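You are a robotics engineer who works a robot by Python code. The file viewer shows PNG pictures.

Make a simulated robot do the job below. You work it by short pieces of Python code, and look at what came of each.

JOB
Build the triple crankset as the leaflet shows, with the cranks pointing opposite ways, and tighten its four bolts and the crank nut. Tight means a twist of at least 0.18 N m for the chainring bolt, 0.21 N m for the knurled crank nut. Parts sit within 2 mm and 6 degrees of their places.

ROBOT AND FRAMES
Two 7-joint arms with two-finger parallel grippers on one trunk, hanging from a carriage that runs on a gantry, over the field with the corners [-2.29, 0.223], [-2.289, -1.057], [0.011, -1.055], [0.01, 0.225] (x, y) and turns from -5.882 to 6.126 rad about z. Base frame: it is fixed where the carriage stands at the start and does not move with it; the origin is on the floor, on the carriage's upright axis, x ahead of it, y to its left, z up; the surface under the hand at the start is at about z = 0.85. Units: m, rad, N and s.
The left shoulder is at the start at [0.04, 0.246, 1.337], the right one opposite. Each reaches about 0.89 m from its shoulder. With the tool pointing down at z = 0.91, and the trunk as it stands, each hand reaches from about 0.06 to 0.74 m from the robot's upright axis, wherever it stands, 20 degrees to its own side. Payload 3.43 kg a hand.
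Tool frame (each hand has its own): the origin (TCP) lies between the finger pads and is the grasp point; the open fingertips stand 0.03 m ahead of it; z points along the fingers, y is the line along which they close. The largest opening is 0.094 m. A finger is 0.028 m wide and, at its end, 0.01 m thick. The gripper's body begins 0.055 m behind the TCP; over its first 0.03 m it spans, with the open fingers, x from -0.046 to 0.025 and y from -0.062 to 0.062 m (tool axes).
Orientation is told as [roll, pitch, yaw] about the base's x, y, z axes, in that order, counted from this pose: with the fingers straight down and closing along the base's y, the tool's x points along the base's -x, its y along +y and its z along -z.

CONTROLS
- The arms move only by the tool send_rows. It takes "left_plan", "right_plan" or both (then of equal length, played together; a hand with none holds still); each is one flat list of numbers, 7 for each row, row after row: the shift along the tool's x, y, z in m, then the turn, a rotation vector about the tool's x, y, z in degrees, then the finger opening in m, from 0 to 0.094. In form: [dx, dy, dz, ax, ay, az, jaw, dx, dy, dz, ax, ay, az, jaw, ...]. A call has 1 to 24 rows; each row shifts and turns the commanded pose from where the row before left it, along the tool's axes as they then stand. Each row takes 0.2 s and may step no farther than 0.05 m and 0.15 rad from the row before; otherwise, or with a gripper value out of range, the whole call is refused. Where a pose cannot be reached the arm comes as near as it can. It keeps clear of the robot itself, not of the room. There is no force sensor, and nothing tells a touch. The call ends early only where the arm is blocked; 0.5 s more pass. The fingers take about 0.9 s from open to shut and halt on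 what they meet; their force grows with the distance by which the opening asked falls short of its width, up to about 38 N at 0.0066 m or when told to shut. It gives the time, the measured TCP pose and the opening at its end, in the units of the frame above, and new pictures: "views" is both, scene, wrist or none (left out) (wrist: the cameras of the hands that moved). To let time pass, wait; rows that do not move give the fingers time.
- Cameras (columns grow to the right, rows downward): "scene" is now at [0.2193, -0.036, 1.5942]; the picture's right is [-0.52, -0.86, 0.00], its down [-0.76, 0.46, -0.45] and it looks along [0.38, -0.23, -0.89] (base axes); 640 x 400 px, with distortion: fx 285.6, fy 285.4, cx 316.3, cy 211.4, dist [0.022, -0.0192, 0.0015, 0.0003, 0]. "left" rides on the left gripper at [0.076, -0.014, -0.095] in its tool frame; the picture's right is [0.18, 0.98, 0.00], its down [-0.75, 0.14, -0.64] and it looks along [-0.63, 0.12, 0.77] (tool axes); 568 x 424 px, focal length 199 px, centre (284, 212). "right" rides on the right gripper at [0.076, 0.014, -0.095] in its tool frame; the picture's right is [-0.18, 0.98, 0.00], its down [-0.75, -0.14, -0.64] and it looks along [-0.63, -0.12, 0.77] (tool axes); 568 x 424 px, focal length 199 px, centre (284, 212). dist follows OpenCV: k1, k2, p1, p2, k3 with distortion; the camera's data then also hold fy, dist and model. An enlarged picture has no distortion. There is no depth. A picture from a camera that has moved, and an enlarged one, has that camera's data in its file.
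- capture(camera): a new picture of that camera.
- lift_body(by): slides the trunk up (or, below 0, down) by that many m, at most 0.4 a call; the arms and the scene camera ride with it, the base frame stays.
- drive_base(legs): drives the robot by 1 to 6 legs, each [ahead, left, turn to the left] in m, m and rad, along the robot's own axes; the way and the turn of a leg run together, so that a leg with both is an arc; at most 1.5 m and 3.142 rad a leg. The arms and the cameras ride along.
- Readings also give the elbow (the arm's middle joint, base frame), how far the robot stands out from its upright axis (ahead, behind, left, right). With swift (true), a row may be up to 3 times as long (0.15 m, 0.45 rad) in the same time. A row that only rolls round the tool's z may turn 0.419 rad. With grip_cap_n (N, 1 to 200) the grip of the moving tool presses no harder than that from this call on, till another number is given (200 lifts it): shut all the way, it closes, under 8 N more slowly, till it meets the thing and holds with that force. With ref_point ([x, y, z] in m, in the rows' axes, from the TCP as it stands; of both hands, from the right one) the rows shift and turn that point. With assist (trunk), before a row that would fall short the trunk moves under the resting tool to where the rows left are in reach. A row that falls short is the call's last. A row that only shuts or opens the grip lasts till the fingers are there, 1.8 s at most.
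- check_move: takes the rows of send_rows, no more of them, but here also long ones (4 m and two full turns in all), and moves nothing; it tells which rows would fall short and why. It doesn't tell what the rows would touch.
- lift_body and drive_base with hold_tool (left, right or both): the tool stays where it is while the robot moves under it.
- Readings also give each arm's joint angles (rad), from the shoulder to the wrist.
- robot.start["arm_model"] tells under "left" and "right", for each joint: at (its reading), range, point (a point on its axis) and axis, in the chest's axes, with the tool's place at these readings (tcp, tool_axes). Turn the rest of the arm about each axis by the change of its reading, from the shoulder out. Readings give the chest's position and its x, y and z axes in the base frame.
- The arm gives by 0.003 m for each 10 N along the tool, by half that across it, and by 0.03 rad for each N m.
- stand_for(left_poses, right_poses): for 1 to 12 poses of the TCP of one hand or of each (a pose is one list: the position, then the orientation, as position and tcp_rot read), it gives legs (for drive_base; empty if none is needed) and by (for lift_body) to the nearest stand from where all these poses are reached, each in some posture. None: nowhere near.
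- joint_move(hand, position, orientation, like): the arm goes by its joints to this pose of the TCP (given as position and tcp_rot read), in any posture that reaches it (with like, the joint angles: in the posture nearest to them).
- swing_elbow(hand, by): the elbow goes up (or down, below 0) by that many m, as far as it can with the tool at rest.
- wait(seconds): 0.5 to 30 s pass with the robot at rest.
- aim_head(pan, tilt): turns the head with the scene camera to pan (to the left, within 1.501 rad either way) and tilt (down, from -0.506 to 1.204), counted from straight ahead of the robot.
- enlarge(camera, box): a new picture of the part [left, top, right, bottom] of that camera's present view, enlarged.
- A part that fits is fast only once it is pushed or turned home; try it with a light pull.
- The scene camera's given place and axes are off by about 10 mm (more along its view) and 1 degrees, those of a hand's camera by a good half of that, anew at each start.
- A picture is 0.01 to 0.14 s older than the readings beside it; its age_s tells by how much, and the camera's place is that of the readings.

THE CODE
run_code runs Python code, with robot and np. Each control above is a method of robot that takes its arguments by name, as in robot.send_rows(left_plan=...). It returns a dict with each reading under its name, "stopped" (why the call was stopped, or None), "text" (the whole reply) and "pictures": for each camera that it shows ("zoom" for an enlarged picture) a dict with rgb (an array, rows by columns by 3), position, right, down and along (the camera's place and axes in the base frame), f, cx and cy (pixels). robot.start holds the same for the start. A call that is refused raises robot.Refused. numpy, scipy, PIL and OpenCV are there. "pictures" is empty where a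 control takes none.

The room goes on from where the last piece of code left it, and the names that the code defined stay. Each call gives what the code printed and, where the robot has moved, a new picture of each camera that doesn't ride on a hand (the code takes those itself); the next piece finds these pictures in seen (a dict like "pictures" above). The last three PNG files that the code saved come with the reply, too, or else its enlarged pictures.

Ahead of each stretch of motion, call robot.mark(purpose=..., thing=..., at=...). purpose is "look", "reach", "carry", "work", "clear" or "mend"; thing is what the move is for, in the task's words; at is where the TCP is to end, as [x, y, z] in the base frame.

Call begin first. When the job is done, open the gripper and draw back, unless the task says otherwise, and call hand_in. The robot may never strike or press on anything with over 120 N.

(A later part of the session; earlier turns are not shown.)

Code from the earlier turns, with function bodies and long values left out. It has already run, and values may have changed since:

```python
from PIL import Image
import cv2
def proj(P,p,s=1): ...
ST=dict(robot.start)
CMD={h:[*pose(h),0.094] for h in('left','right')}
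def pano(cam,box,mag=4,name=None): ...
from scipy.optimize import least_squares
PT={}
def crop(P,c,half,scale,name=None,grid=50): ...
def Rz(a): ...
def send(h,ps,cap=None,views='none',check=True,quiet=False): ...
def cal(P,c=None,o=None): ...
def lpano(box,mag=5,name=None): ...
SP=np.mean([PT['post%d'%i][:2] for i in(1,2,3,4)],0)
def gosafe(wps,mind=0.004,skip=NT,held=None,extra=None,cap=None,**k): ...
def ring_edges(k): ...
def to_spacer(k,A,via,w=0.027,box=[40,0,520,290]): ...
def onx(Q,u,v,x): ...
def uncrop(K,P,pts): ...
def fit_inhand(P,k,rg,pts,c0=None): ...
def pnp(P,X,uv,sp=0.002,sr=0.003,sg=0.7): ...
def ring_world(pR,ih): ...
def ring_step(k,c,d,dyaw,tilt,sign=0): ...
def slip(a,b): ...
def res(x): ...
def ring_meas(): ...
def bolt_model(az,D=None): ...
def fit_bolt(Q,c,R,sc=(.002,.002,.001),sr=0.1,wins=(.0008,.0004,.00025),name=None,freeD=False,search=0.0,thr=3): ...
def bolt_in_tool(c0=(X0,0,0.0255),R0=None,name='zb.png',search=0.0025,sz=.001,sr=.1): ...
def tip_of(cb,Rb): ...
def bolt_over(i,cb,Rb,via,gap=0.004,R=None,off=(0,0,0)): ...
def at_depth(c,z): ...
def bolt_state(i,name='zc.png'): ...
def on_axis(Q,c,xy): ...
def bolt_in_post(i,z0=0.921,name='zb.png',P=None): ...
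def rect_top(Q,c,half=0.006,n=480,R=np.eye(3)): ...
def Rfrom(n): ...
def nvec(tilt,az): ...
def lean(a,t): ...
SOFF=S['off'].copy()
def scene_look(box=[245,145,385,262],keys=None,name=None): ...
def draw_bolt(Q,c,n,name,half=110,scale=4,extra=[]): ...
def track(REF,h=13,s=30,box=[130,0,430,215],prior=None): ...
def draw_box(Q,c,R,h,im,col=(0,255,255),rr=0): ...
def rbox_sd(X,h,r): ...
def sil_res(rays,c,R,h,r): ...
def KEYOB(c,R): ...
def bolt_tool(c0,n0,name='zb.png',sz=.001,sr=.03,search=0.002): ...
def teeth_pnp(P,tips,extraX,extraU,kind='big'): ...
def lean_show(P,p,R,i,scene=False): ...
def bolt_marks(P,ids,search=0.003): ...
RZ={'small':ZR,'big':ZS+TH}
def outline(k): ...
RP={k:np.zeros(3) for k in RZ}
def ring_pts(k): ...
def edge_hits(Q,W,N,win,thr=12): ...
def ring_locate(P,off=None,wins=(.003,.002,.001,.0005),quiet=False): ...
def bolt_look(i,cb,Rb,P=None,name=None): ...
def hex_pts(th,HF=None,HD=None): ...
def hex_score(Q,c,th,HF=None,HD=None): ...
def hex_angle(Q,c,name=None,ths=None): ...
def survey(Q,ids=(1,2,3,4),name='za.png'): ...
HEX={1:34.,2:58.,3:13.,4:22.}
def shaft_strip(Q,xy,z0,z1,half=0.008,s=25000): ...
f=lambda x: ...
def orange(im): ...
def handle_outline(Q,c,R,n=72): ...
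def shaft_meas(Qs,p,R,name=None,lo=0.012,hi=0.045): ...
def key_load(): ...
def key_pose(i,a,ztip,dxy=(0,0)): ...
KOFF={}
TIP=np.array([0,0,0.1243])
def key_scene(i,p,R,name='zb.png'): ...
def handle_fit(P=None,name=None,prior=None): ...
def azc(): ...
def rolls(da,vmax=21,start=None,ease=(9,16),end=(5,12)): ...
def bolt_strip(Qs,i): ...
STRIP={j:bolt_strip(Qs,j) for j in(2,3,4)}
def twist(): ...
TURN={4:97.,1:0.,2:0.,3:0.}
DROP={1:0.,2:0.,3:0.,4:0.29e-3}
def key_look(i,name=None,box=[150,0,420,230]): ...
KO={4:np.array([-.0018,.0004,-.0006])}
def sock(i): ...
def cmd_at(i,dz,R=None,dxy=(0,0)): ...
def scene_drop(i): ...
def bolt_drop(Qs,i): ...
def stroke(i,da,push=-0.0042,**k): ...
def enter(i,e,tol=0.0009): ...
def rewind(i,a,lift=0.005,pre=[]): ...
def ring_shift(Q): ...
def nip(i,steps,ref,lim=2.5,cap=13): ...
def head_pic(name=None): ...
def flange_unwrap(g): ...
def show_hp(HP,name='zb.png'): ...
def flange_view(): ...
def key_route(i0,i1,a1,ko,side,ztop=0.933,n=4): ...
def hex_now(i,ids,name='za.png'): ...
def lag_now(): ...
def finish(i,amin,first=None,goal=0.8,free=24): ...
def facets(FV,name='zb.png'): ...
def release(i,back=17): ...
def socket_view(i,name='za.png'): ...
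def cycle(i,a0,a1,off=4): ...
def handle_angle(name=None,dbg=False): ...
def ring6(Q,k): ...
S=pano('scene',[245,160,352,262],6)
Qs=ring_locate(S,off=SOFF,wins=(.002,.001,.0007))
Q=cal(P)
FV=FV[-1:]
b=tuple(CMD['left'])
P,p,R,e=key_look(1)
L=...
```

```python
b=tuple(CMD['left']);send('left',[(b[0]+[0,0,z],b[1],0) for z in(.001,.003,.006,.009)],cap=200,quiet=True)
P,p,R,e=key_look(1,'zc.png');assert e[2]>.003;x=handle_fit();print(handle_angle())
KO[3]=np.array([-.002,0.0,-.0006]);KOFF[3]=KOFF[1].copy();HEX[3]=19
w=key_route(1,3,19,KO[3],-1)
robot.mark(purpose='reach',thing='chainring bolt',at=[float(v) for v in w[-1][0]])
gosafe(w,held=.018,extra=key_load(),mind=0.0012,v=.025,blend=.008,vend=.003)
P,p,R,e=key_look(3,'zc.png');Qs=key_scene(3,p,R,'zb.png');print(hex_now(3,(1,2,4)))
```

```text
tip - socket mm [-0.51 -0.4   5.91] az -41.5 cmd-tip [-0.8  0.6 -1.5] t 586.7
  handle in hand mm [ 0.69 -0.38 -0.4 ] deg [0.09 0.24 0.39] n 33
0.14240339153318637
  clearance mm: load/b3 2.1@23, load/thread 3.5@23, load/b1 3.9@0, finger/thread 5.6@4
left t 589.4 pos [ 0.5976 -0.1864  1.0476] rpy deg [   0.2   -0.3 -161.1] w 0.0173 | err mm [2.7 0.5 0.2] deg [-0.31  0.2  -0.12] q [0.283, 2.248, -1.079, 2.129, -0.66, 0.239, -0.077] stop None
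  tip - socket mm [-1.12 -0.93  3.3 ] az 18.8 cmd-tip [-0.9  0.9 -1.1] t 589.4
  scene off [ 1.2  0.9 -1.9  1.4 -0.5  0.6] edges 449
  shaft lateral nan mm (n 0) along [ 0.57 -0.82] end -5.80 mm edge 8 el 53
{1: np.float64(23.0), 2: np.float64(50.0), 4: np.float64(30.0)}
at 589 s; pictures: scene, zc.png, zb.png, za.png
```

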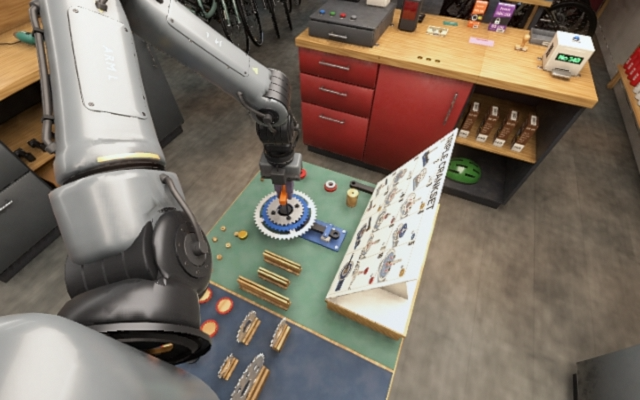

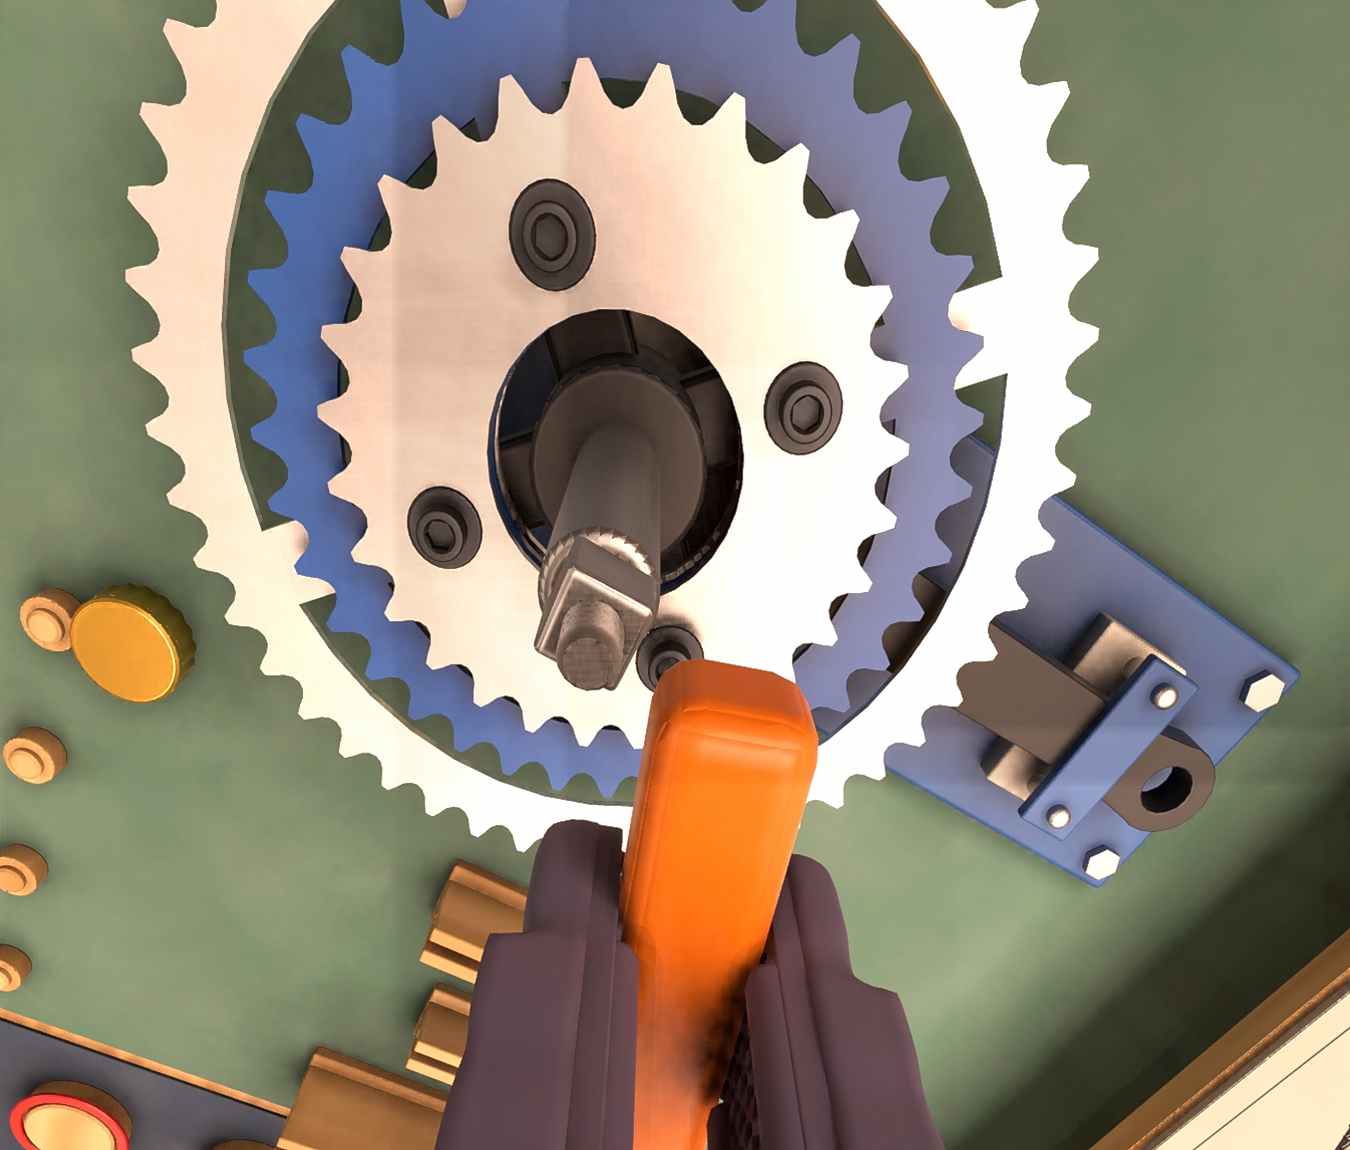

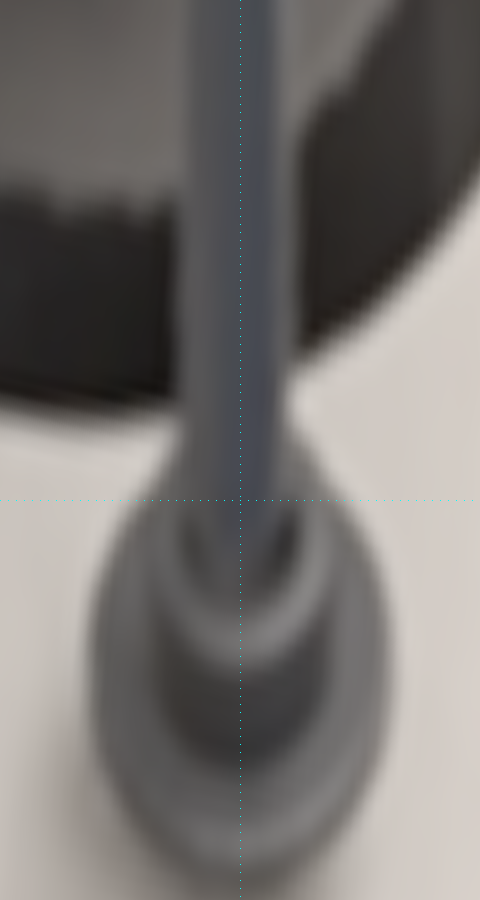

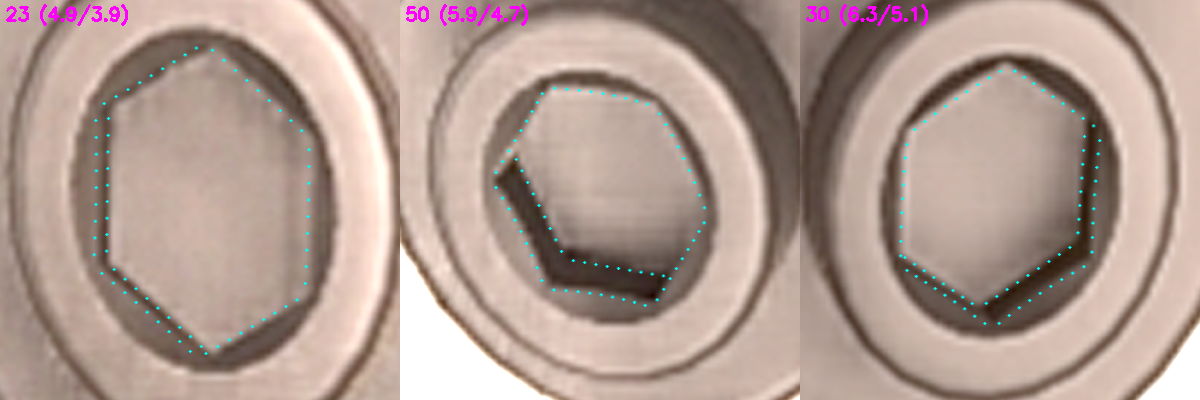

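```python
TIP[:2]=(.0004,-.0002);HA0=0.14
robot.mark(purpose='work',thing='chainring bolt',at=[float(v) for v in cmd_at(3,-.004)[0]])
P,p,R,e=key_look(3)
P,p,R,e=enter(3,e)
P,p,R,e=stroke(3,124);print(handle_angle('za.png'))
```

```text
tip - socket mm [-0.82 -0.62  3.28] az 18.8 cmd-tip [-0.9  0.9 -1.1] t 589.4
  tip - socket mm [-0.03 -0.02 -3.29] az 18.8 cmd-tip [-1.1  0.8 -1.3] t 590.5
  tip - socket mm [ 0.25  0.22 -3.31] az -105.2 cmd-tip [-1.6 -0.2 -0.9] t 592.4
   bolt 3 turned 124 expected drop 0.34 scene (0.38, 0.98, 0) twist -0.29 w 0.0173
0.06050148594420808
at 592 s; pictures: scene, za.png
```

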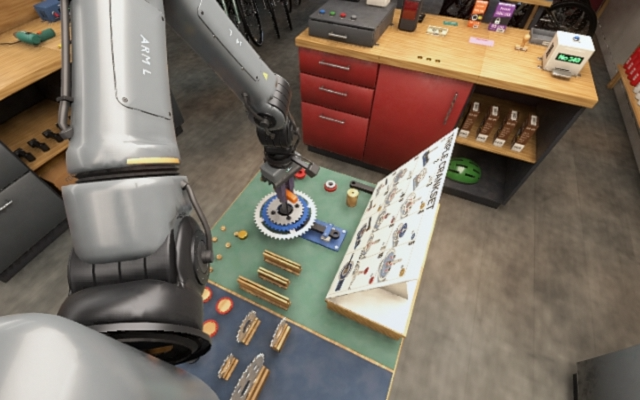

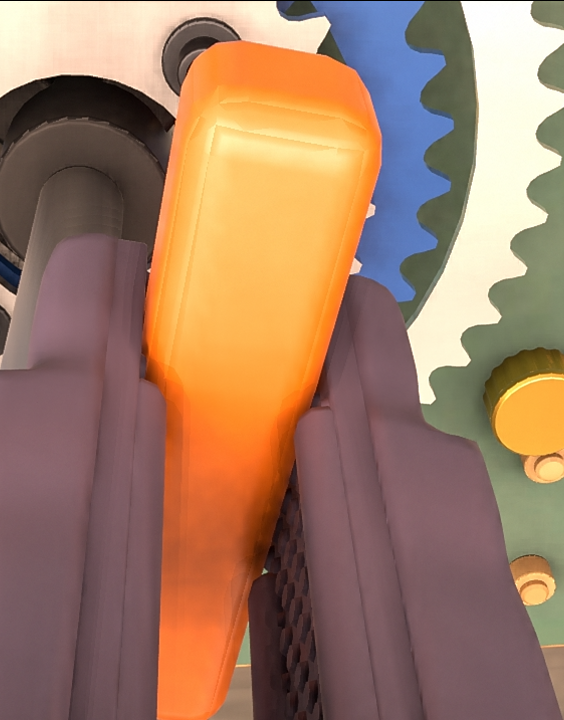

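```python
for k in range(5): P,p,R,e=cycle(3,15,-105)
```

```text
tip - socket mm [0.87 2.2  1.94] az 18.8 cmd-tip [-1.7 -0.7 -0.4] t 595.0
  tip - socket mm [ 0.44 -0.2   0.7 ] az 18.7 cmd-tip [-2.1 -0.2 -0.5] t 595.5
  tip - socket mm [ 0.18 -0.19 -3.31] az 18.7 cmd-tip [-1.9 -0.1 -1.3] t 596.4
  tip - socket mm [ 0.23  0.17 -3.28] az -105.1 cmd-tip [-2.2 -1.3 -1. ] t 598.4
   bolt 3 turned 244 expected drop 0.68 scene (0.71, 0.98, 0) twist -0.11 w 0.0173
   handle free -0.04 loaded 0.03
  tip - socket mm [-0.28  0.69  1.5 ] az 18.9 cmd-tip [-1.3 -0.3  0. ] t 601.0
  tip - socket mm [-0.07 -0.17 -3.3 ] az 18.8 cmd-tip [-1.5 -0.1 -1.3] t 602.0
  tip - socket mm [ 0.18  0.16 -3.3 ] az -105.1 cmd-tip [-2.  -1.2 -1. ] t 604.0
   bolt 3 turned 364 expected drop 1.01 scene (1.08, 0.98, 0) twist -0.29 w 0.0173
   handle free -0.05 loaded 0.02
  tip - socket mm [0.26 0.71 2.18] az 18.8 cmd-tip [-1.6 -0.3 -0.6] t 606.6
  tip - socket mm [ 0.03 -0.04 -3.3 ] az 18.8 cmd-tip [-1.6 -0.2 -1.3] t 607.5
  tip - socket mm [ 0.19  0.17 -3.38] az -105.2 cmd-tip [-2.  -1.2 -0.9] t 609.5
   bolt 3 turned 484 expected drop 1.34 scene (1.41, 0.98, 0) twist -0.29 w 0.0173
   handle free -0.06 loaded 0.01
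  tip - socket mm [ 0.46 -0.2   2.49] az 19.1 cmd-tip [-1.8  0.7 -1. ] t 612.1
  tip - socket mm [ 0.22 -0.07 -3.26] az 19.0 cmd-tip [-1.9  0.1 -1.3] t 613.0
  tip - socket mm [ 0.17  0.15 -3.22] az -105.3 cmd-tip [-2.1 -0.9 -1. ] t 615.0
   bolt 3 turned 604 expected drop 1.68 scene (1.71, 0.98, 0) twist -0.34 w 0.0173
   handle free -0.05 loaded 0.00
  tip - socket mm [-0.24  0.75  1.85] az 18.9 cmd-tip [-1.2  0.1 -0.3] t 617.6
  tip - socket mm [ 0.07 -0.07 -3.14] az 18.8 cmd-tip [-1.6  0.1 -1.5] t 618.6
  tip - socket mm [ 0.15  0.13 -3.29] az -105.1 cmd-tip [-1.9 -0.8 -1. ] t 620.5
   bolt 3 turned 724 expected drop 2.01 scene (2.03, 0.97, 0) twist -0.17 w 0.0173
   handle free -0.08 loaded -0.01
at 620 s; pictures: scene, za.png
```

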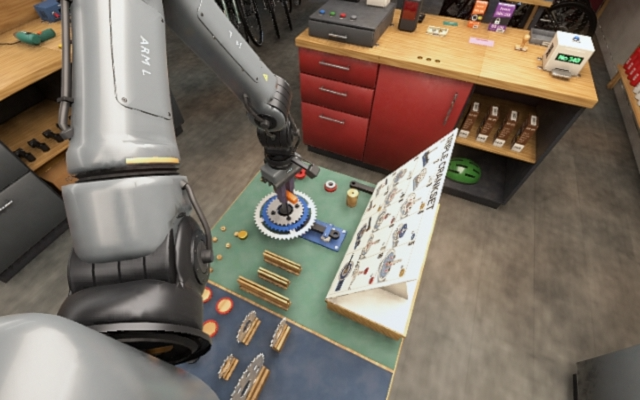

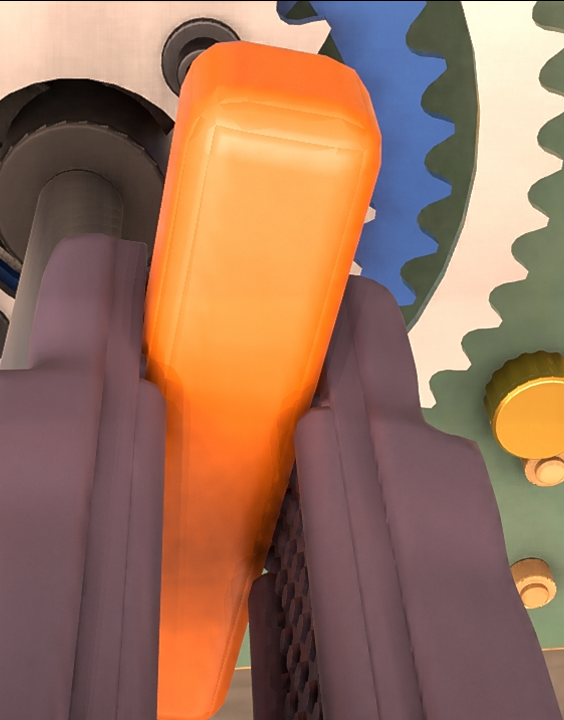

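```python
for k in range(5): P,p,R,e=cycle(3,15,-105)
```

```text
tip - socket mm [0.92 0.33 2.17] az 19.1 cmd-tip [-2.2  0.5 -0.6] t 623.0
  tip - socket mm [ 0.18 -0.07 -3.12] az 18.9 cmd-tip [-1.9  0.3 -1.5] t 624.0
  tip - socket mm [ 0.18  0.11 -3.26] az -105.3 cmd-tip [-2.2 -0.7 -1. ] t 626.1
   bolt 3 turned 844 expected drop 2.34 scene (2.32, 0.97, 1) twist -0.23 w 0.0173
   handle free -0.11 loaded -0.02
  tip - socket mm [-0.52  0.5   3.19] az 18.8 cmd-tip [-1.   0.5 -1.7] t 628.8
  tip - socket mm [ 0.09 -0.18 -3.32] az 18.7 cmd-tip [-1.6  0.5 -1.3] t 629.9
  tip - socket mm [ 0.16  0.1  -3.34] az -105.1 cmd-tip [-1.9 -0.6 -0.9] t 631.9
   bolt 3 turned 964 expected drop 2.68 scene (2.69, 0.97, 0) twist -0.29 w 0.0173
   handle free -0.08 loaded 0.01
  tip - socket mm [-0.06  1.68  2.7 ] az 19.0 cmd-tip [-1.2 -0.6 -1.2] t 634.4
  tip - socket mm [ 0.69 -0.03  1.23] az 19.0 cmd-tip [-2.1 -0.  -1. ] t 634.9
  tip - socket mm [ 0.11 -0.03 -3.12] az 19.0 cmd-tip [-1.8  0.  -1.5] t 635.9
  tip - socket mm [ 0.12  0.1  -3.25] az -105.0 cmd-tip [-2.  -0.9 -1. ] t 638.3
   bolt 3 turned 1084 expected drop 3.01 scene (3.05, 0.97, 0) twist 0.06 w 0.0173
   handle free -0.10 loaded -0.02
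  tip - socket mm [0.51 0.82 2.23] az 18.8 cmd-tip [-1.9 -0.1 -0.7] t 641.5
  tip - socket mm [ 0.29 -0.13 -3.25] az 18.8 cmd-tip [-2.   0.1 -1.4] t 642.5
  tip - socket mm [ 0.09  0.1  -3.25] az -105.2 cmd-tip [-2.1 -0.9 -1. ] t 644.8
   bolt 3 turned 1204 expected drop 3.34 scene (3.36, 0.97, 0) twist -0.11 w 0.0173
   handle free -0.10 loaded -0.02
  tip - socket mm [0.18 0.95 2.87] az 18.7 cmd-tip [-1.7 -0.2 -1.3] t 647.4
  tip - socket mm [ 0.08 -0.19 -3.15] az 18.7 cmd-tip [-1.8  0.1 -1.5] t 648.4
  tip - socket mm [ 0.09  0.09 -3.2 ] az -104.9 cmd-tip [-2.  -1.  -1.1] t 650.4
   bolt 3 turned 1324 expected drop 3.68 scene (3.67, 0.96, 1) twist 0.00 w 0.0173
   handle free -0.10 loaded -0.01
at 650 s; pictures: scene, za.png
```

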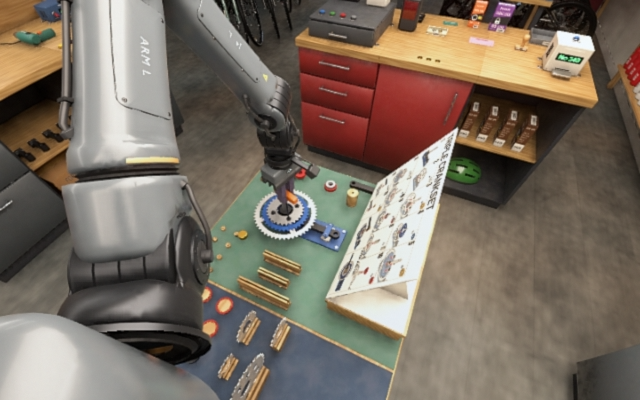

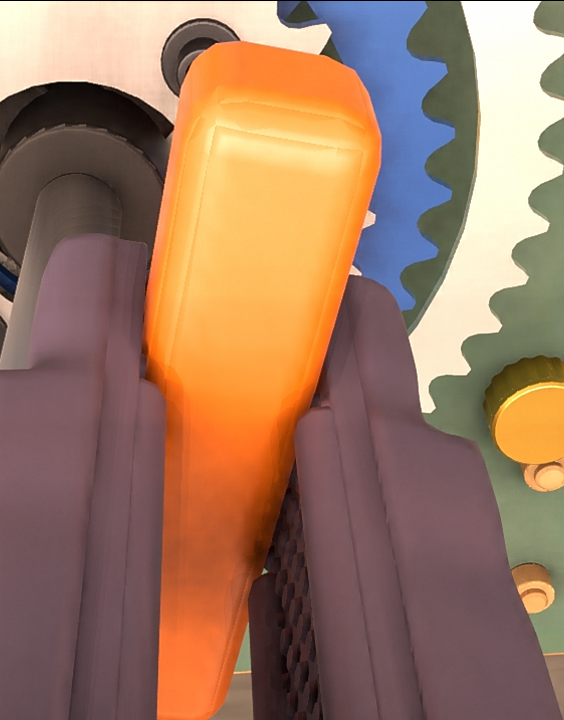

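```python
def finish(i,amin,steps,goal=0.95,cap=30):
    L=0
    for st in steps:
        st=min(st,azc()-amin)
        if st<2.5: break
        b=tuple(CMD['left']);rl=rolls(-st,vmax=20,ease=(9,16),end=(6,12)) if st>24 else [(b[0],Rz(-st*t)@b[1],0) for t in(.55,1)]
        send('left',rl,cap=cap,quiet=True,check=False);TURN[i]+=st;L0,L=L,lag_now();DROP[i]=min(DROP[i]+st/360*.001,.0039)
        d=scene_drop(i)[0] if i in STRIP else None;FV.append((azc()+twist(),flange_view()))
        print('   az %.0f turned %.0f lag %.2f wrist %.2f w %.4f'%(azc(),TURN[i],L,twist(),ST['left_width']),d)
        if L>=goal or L-L0>.35: return True
    return False
HA0=-0.02;FV=[]
P,p,R,e=rewind(3,19,lift=.0058);P,p,R,e=enter(3,e);TURN[3]-=4
done=finish(3,-105,[90,34]);print(done)
if not done:
    P,p,R,e=rewind(3,20,lift=.0058);P,p,R,e=enter(3,e);TURN[3]-=5
    done=finish(3,-110,[34,18,15,15,15,15,18]);print(done)
P,p,R,e=key_look(3);facets(FV)
```

```text
tip - socket mm [0.21 0.62 2.27] az 19.1 cmd-tip [-1.7  0.  -0.7] t 653.0
  tip - socket mm [ 0.18 -0.05 -3.22] az 18.9 cmd-tip [-1.9 -0.  -1.4] t 654.1
   az -71 turned 1410 lag -0.04 wrist 0.09 w 0.0173 (3.82, 0.97, 1)
   az -105 turned 1444 lag 0.01 wrist -0.23 w 0.0173 (3.86, 0.96, 1)
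False
  tip - socket mm [0.4  0.89 2.38] az 20.0 cmd-tip [-1.9 -0.2 -1. ] t 659.6
  tip - socket mm [-0.96 -0.03  0.31] az 19.8 cmd-tip [-0.8 -0.1 -4.9] t 660.5
Traceback (most recent call last):
  File "code232", line 16, in <module>
    P,p,R,e=rewind(3,20,lift=.0058);P,p,R,e=enter(3,e);TURN[3]-=5
                                            ~~~~~^^^^^
  File "code151", line 7, in enter
    assert e[2]<-0.0022,'not in'
           ^^^^^^^^^^^^
AssertionError: not in
at 661 s; pictures: scene, za.png
```

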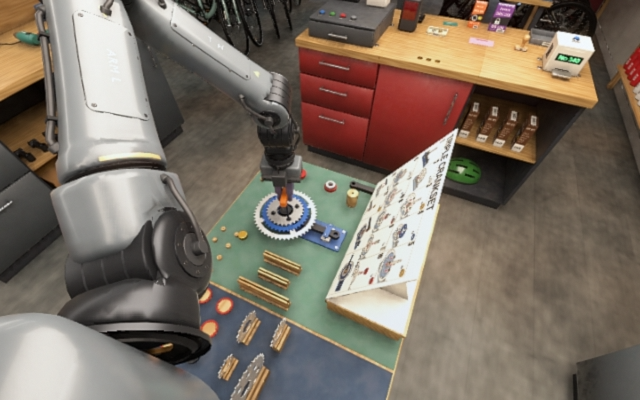

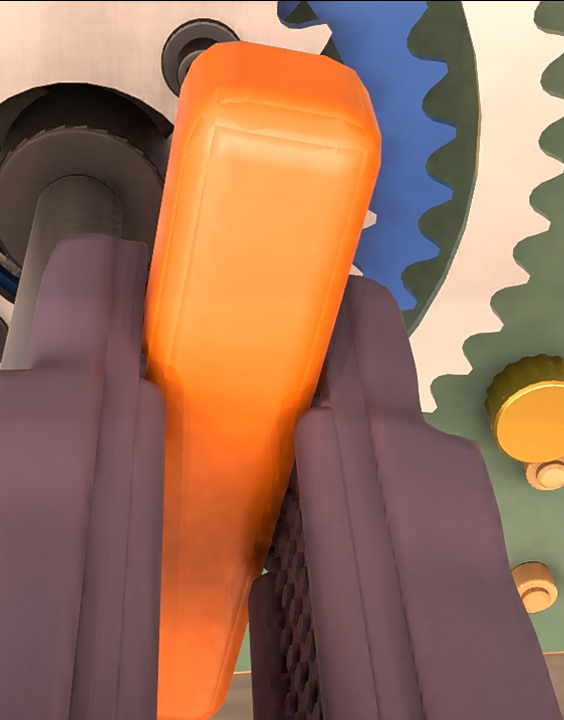

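```python
robot.mark(purpose='mend',thing='hex key',at=[float(v) for v in cmd_at(3,-.004)[0]])
KO[3][0]+=.0003
send('left',[cmd_at(3,-.001),cmd_at(3,.0012)],quiet=True,check=False);P,p,R,e=key_look(3)
P,p,R,e=enter(3,e);TURN[3]-=5
robot.mark(purpose='work',thing='chainring bolt',at=[float(v) for v in cmd_at(3,-.004)[0]])
done=finish(3,-110,[34,18,15,15,15,15,18]);print(done)
P,p,R,e=key_look(3);facets(FV)
```

```text
tip - socket mm [-0.09 -1.03  1.48] az 19.8 cmd-tip [-1.4  0.9 -0.9] t 661.3
  tip - socket mm [ 0.26 -0.18 -2.57] az 19.8 cmd-tip [-1.7  0.4 -2. ] t 662.4
   az -14 turned 1473 lag 0.06 wrist -0.19 w 0.0173 (3.89, 0.97, 1)
   az -32 turned 1491 lag 0.13 wrist 0.05 w 0.0173 (3.85, 0.97, 1)
   az -47 turned 1506 lag 0.14 wrist -0.07 w 0.0173 (3.9, 0.97, 1)
   az -62 turned 1521 lag 0.03 wrist 0.03 w 0.0173 (3.92, 0.97, 1)
   az -77 turned 1536 lag 0.04 wrist 0.07 w 0.0173 (3.92, 0.97, 1)
   az -92 turned 1551 lag 0.08 wrist 0.29 w 0.0173 (3.9, 0.97, 1)
   az -110 turned 1569 lag 0.14 wrist 0.36 w 0.0173 (3.97, 0.97, 1)
False
  tip - socket mm [ 0.07  0.08 -3.17] az -109.7 cmd-tip [-1.8 -0.6 -1.4] t 668.7
at 669 s; pictures: scene, za.png, zb.png
```

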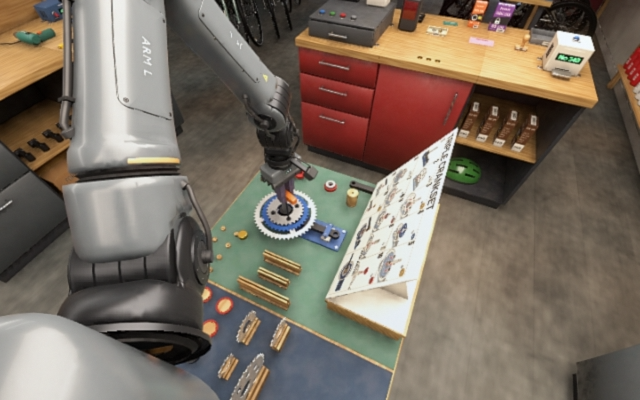

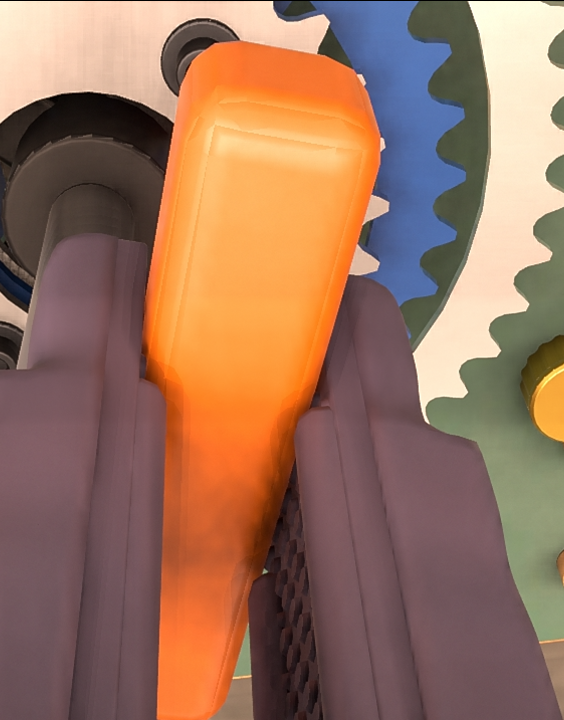

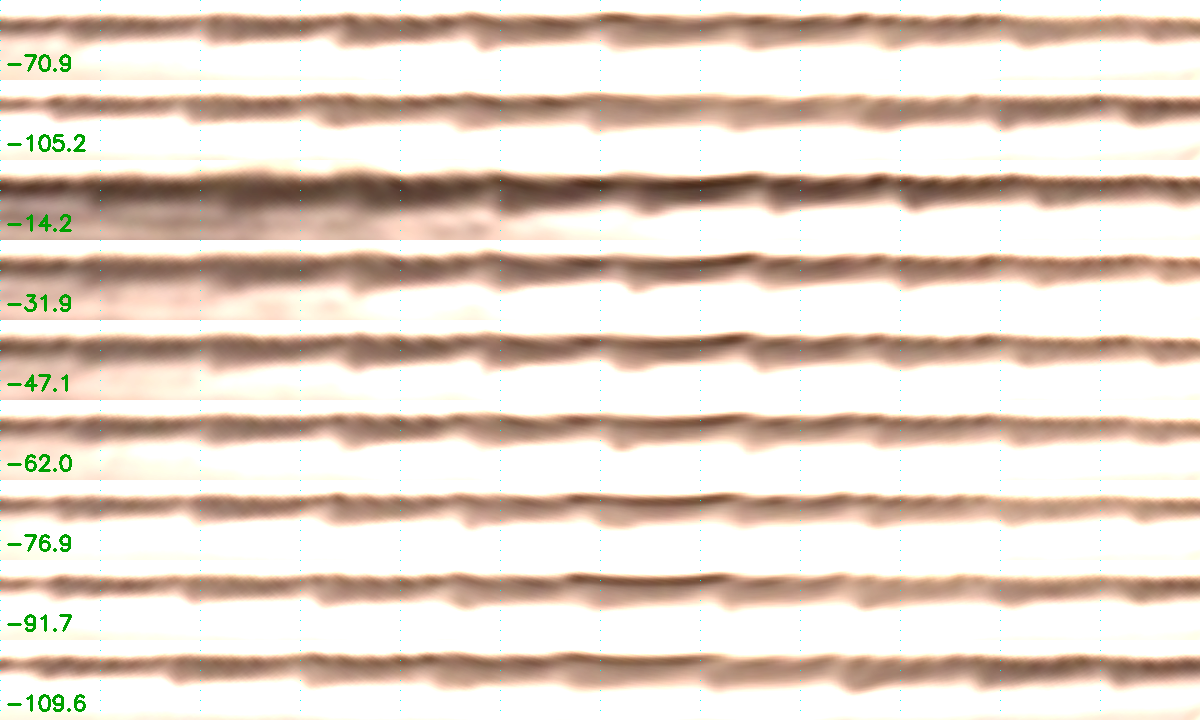

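```python
FV=[]
send('left',rolls(12,vmax=7,ease=(4,),end=(3,)),cap=5,quiet=True,check=False);print(lag_now())
P,p,R,e=rewind(3,21.5,lift=.006);P,p,R,e=enter(3,e);TURN[3]-=11.5
done=finish(3,-110,[24,16,16,16,16,16,16,12]);print(done)
P,p,R,e=key_look(3);facets(FV)
```

```text
0.01292838840551101
  tip - socket mm [1.23 1.19 2.73] az 21.6 cmd-tip [-2.5 -0.2 -1.3] t 672.2
  tip - socket mm [-1.24  0.08  1.27] az 21.5 cmd-tip [-1.1 -0.2 -1.1] t 672.7
  tip - socket mm [ 0.16 -0.46 -0.93] az 21.5 cmd-tip [-1.5  0.3 -3.7] t 673.6
Traceback (most recent call last):
  File "code234", line 3, in <module>
    P,p,R,e=rewind(3,21.5,lift=.006);P,p,R,e=enter(3,e);TURN[3]-=11.5
                                             ~~~~~^^^^^
  File "code151", line 7, in enter
    assert e[2]<-0.0022,'not in'
           ^^^^^^^^^^^^
AssertionError: not in
at 674 s; pictures: scene, za.png
```

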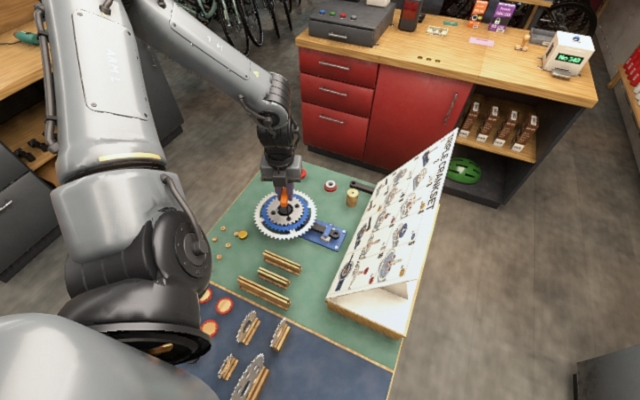

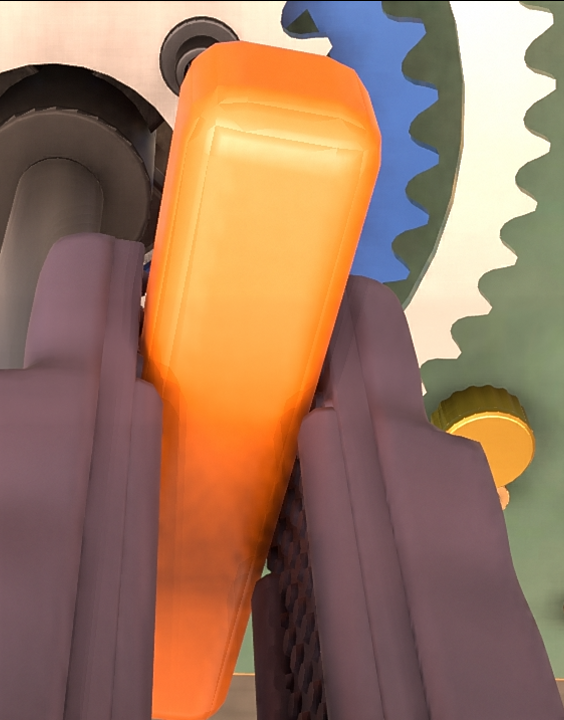

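```python
send('left',rolls(-49,vmax=18,ease=(9,16),end=(3,5,8)),quiet=True,check=False);P,p,R,e=key_look(3)
assert e[2]<-.0022
TURN[3]=1569-22.5
done=finish(3,-110,[30,16,16,16,12]);print(done)
P,p,R,e=key_look(3);facets(FV)
```

```text
tip - socket mm [-0.08 -0.21 -2.3 ] az -26.4 cmd-tip [-1.1 -0.3 -2.3] t 675.2
   az -58 turned 1576 lag 0.43 wrist 1.03 w 0.0170 (3.99, 0.97, 0)
True
  tip - socket mm [-0.16  0.02 -2.31] az -56.4 cmd-tip [-1.1 -0.8 -2.3] t 676.3
at 676 s; pictures: scene, za.png, zb.png
```

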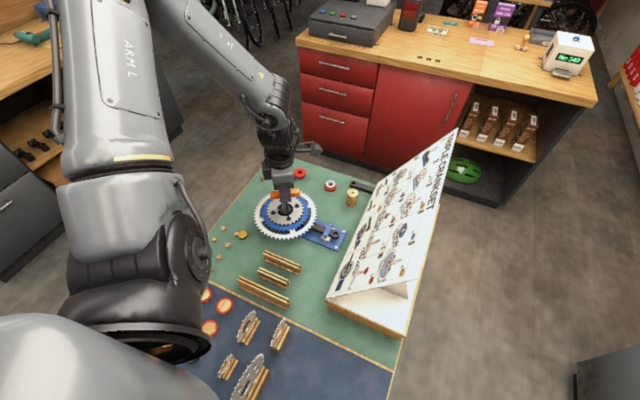

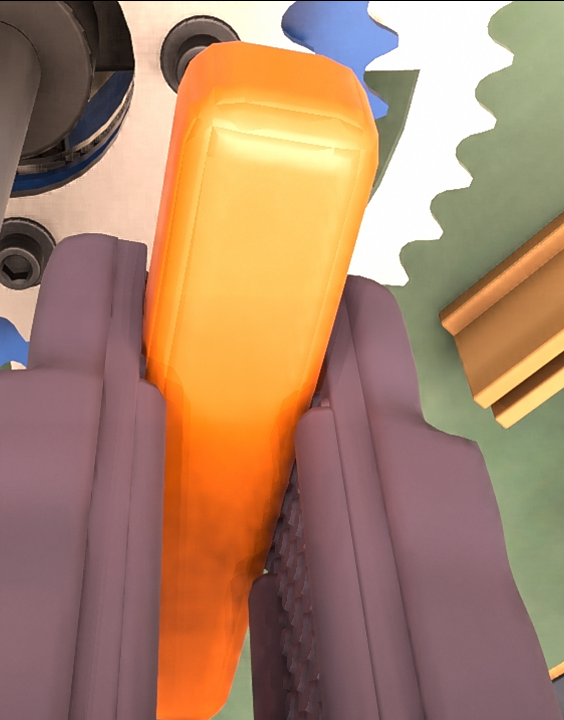

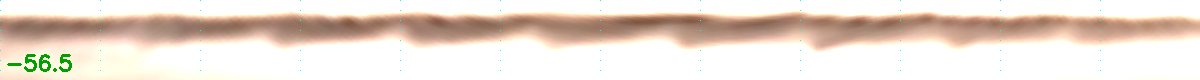

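```python
done=finish(3,-110,[7]);P,p,R,e=key_look(3);facets(FV)
```

```text
az -64 turned 1584 lag 0.39 wrist 1.10 w 0.0170 (3.95, 0.97, 1)
  tip - socket mm [-0.17  0.07 -2.31] az -63.2 cmd-tip [-1.1 -0.8 -2.3] t 677.0
at 677 s; pictures: scene, za.png, zb.png
```

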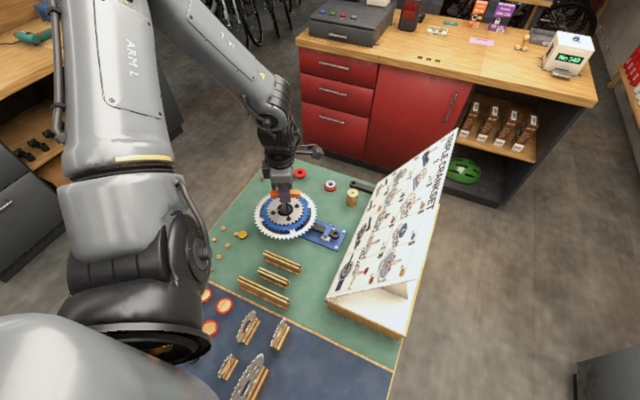

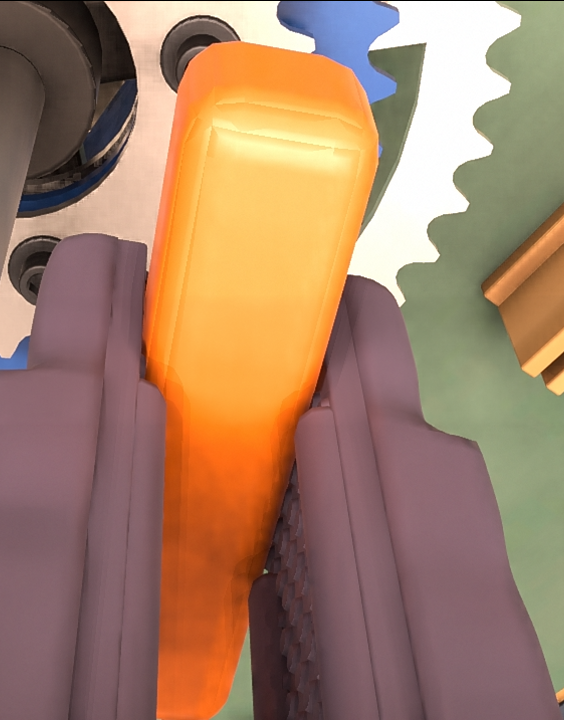

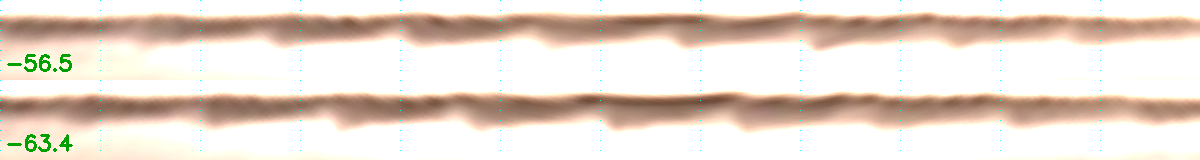

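```python
send('left',rolls(-25,vmax=10,ease=(7,),end=(3,5)),quiet=True,check=False);FV.append((azc()+twist(),flange_view()));print(lag_now(),twist());P,p,R,e=key_look(3);facets(FV)
```

```text
0.3349128554858989 0.02736027400454465
  tip - socket mm [-0.09  0.22 -3.41] az -89.5 cmd-tip [-1.3 -1.1 -1.2] t 678.1
at 678 s; pictures: scene, za.png, zb.png
```

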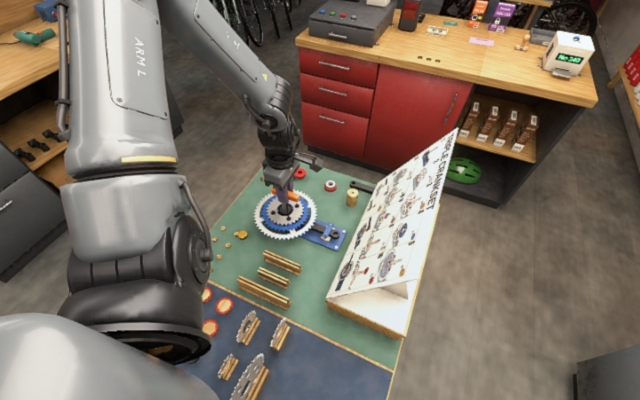

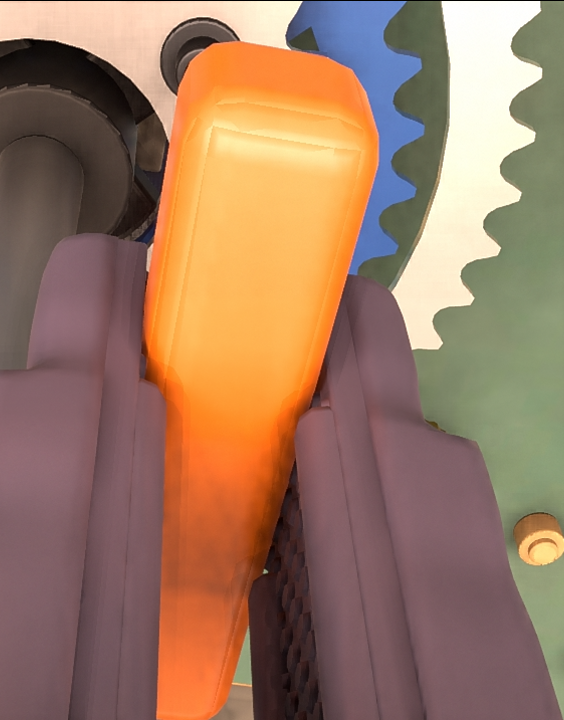

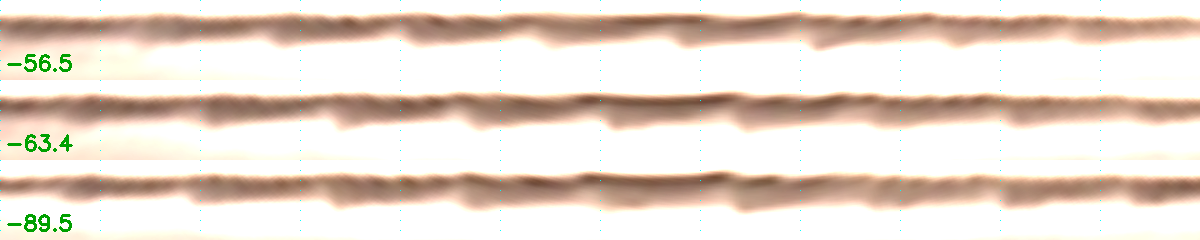

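```python
HA0=handle_angle();b=tuple(CMD['left']);send('left',[(b[0],Rz(-t)@b[1],0) for t in(11,21)],cap=30,quiet=True,check=False);L=lag_now();FV.append((azc()+twist(),flange_view()));print(azc(),L,twist(),ST['left_width'])
P,p,R,e=key_look(3);facets(FV)
```

```text
-110.5 0.032854088301960516 0.3436408838202824 0.017
  tip - socket mm [ 0.06  0.31 -3.35] az -110.1 cmd-tip [-1.6 -1.3 -1.3] t 679.2
at 679 s; pictures: scene, za.png, zb.png
```

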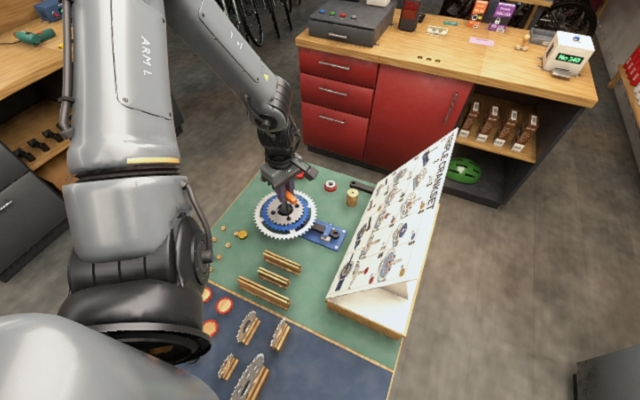

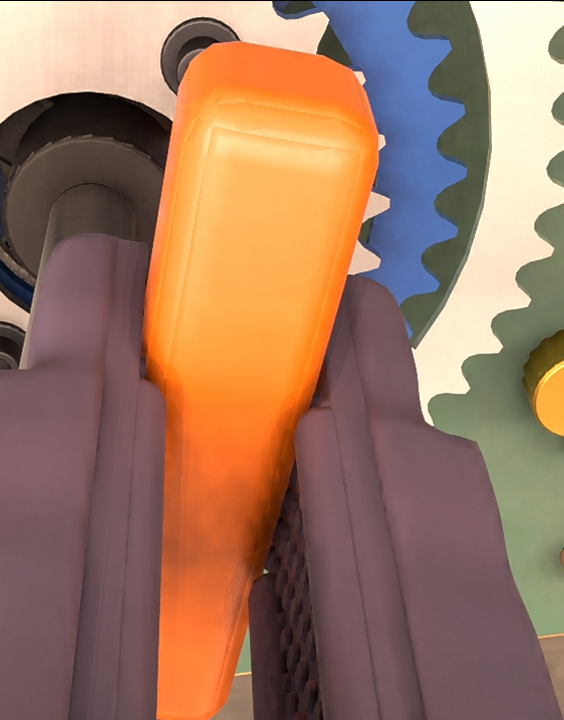

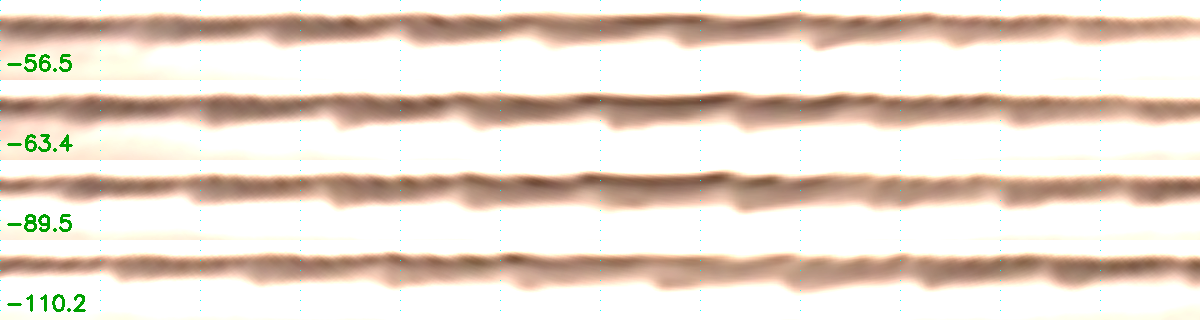

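```python
b=tuple(CMD['left']);pre=[(b[0],Rz(3)@b[1],0),(b[0],Rz(6)@b[1],0)]
P,p,R,e=rewind(3,5,lift=.0095,pre=pre);Q=socket_view(3,'zb.png');x=handle_fit();print(handle_angle('za.png'),scene_drop(3)[0])
```

```text
tip - socket mm [ 0.16 -0.48  6.33] az 4.6 cmd-tip [-1.2  1.  -1.4] t 682.2
  handle in hand mm [ 0.33 -0.31 -0.88] deg [ 0.08 -1.04  0.03] n 33
-0.14428438606519756 (3.89, 0.99, 1)
at 682 s; pictures: scene, zb.png, za.png
```

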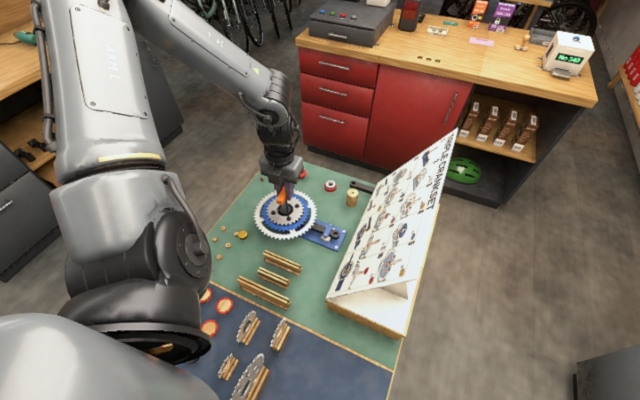

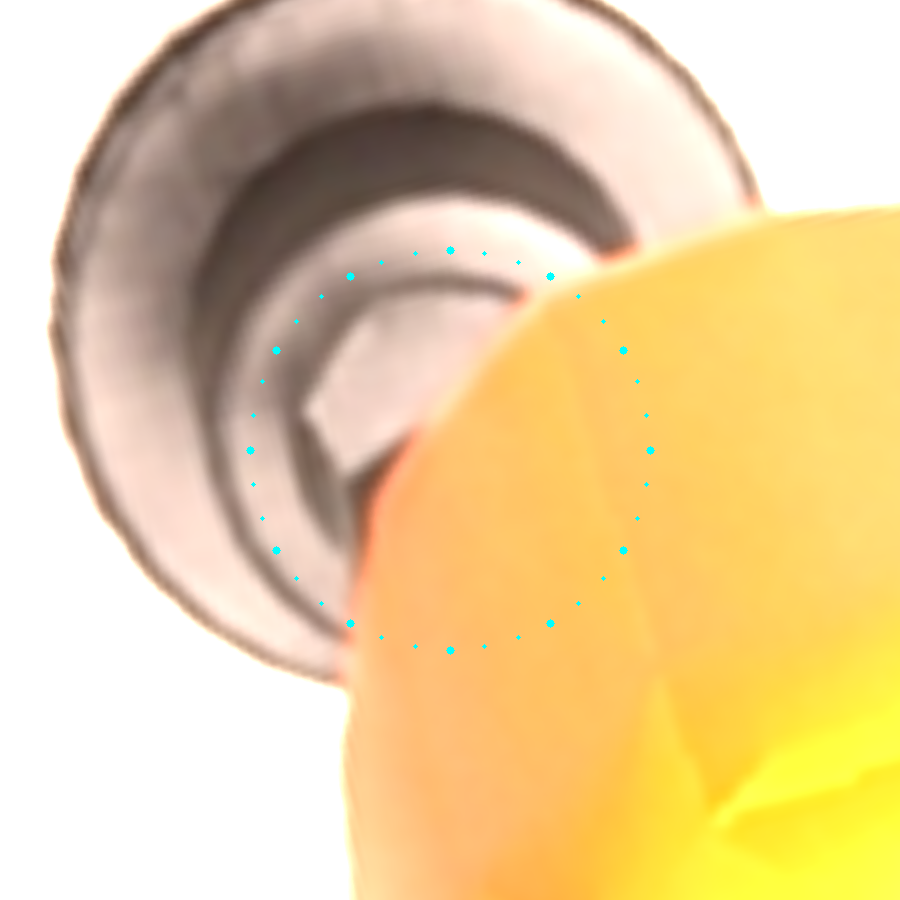

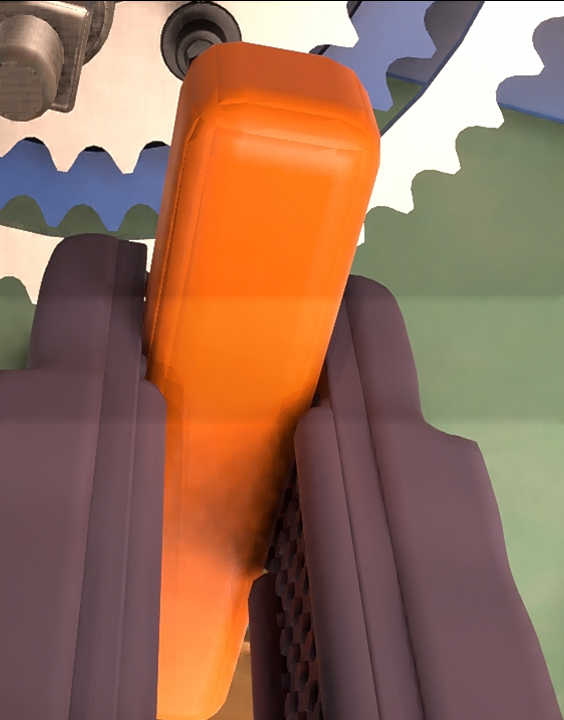

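```python
q=cmd_at(3,.002);rl=rolls(-31-azc(),start=q)
send('left',[q]+rl,quiet=True);P,p,R,e=key_look(3)
P,p,R,e=enter(3,e);HA0=handle_angle();print(HA0,twist());FV=[(azc()+twist(),flange_view())]
b=tuple(CMD['left']);send('left',[(b[0],Rz(-t)@b[1],0) for t in(1,4,14,24)],cap=15,quiet=True,check=False);L=lag_now();FV.append((azc()+twist(),flange_view()));print(azc(),L,twist(),ST['left_width'])
P,p,R,e=key_look(3);facets(FV)
```

```text
tip - socket mm [-0.62 -0.12  2.92] az -31.3 cmd-tip [-0.7 -0.3 -1.5] t 683.7
  tip - socket mm [-0.12 -0.24 -3.25] az -31.1 cmd-tip [-1.   0.  -1.4] t 684.7
-0.18547203645106047 -0.2028892186048735
   edge [7.82 7.75 7.62 7.57 7.51 7.51 7.46 7.39 7.33]
-54.99999999999999 2.053339986828724 -0.03747505622412777 0.0184
  tip - socket mm [-0.15  0.07 -3.06] az -54.9 cmd-tip [-1.  -0.5 -1.5] t 686.3
at 686 s; pictures: scene, za.png, zb.png
```

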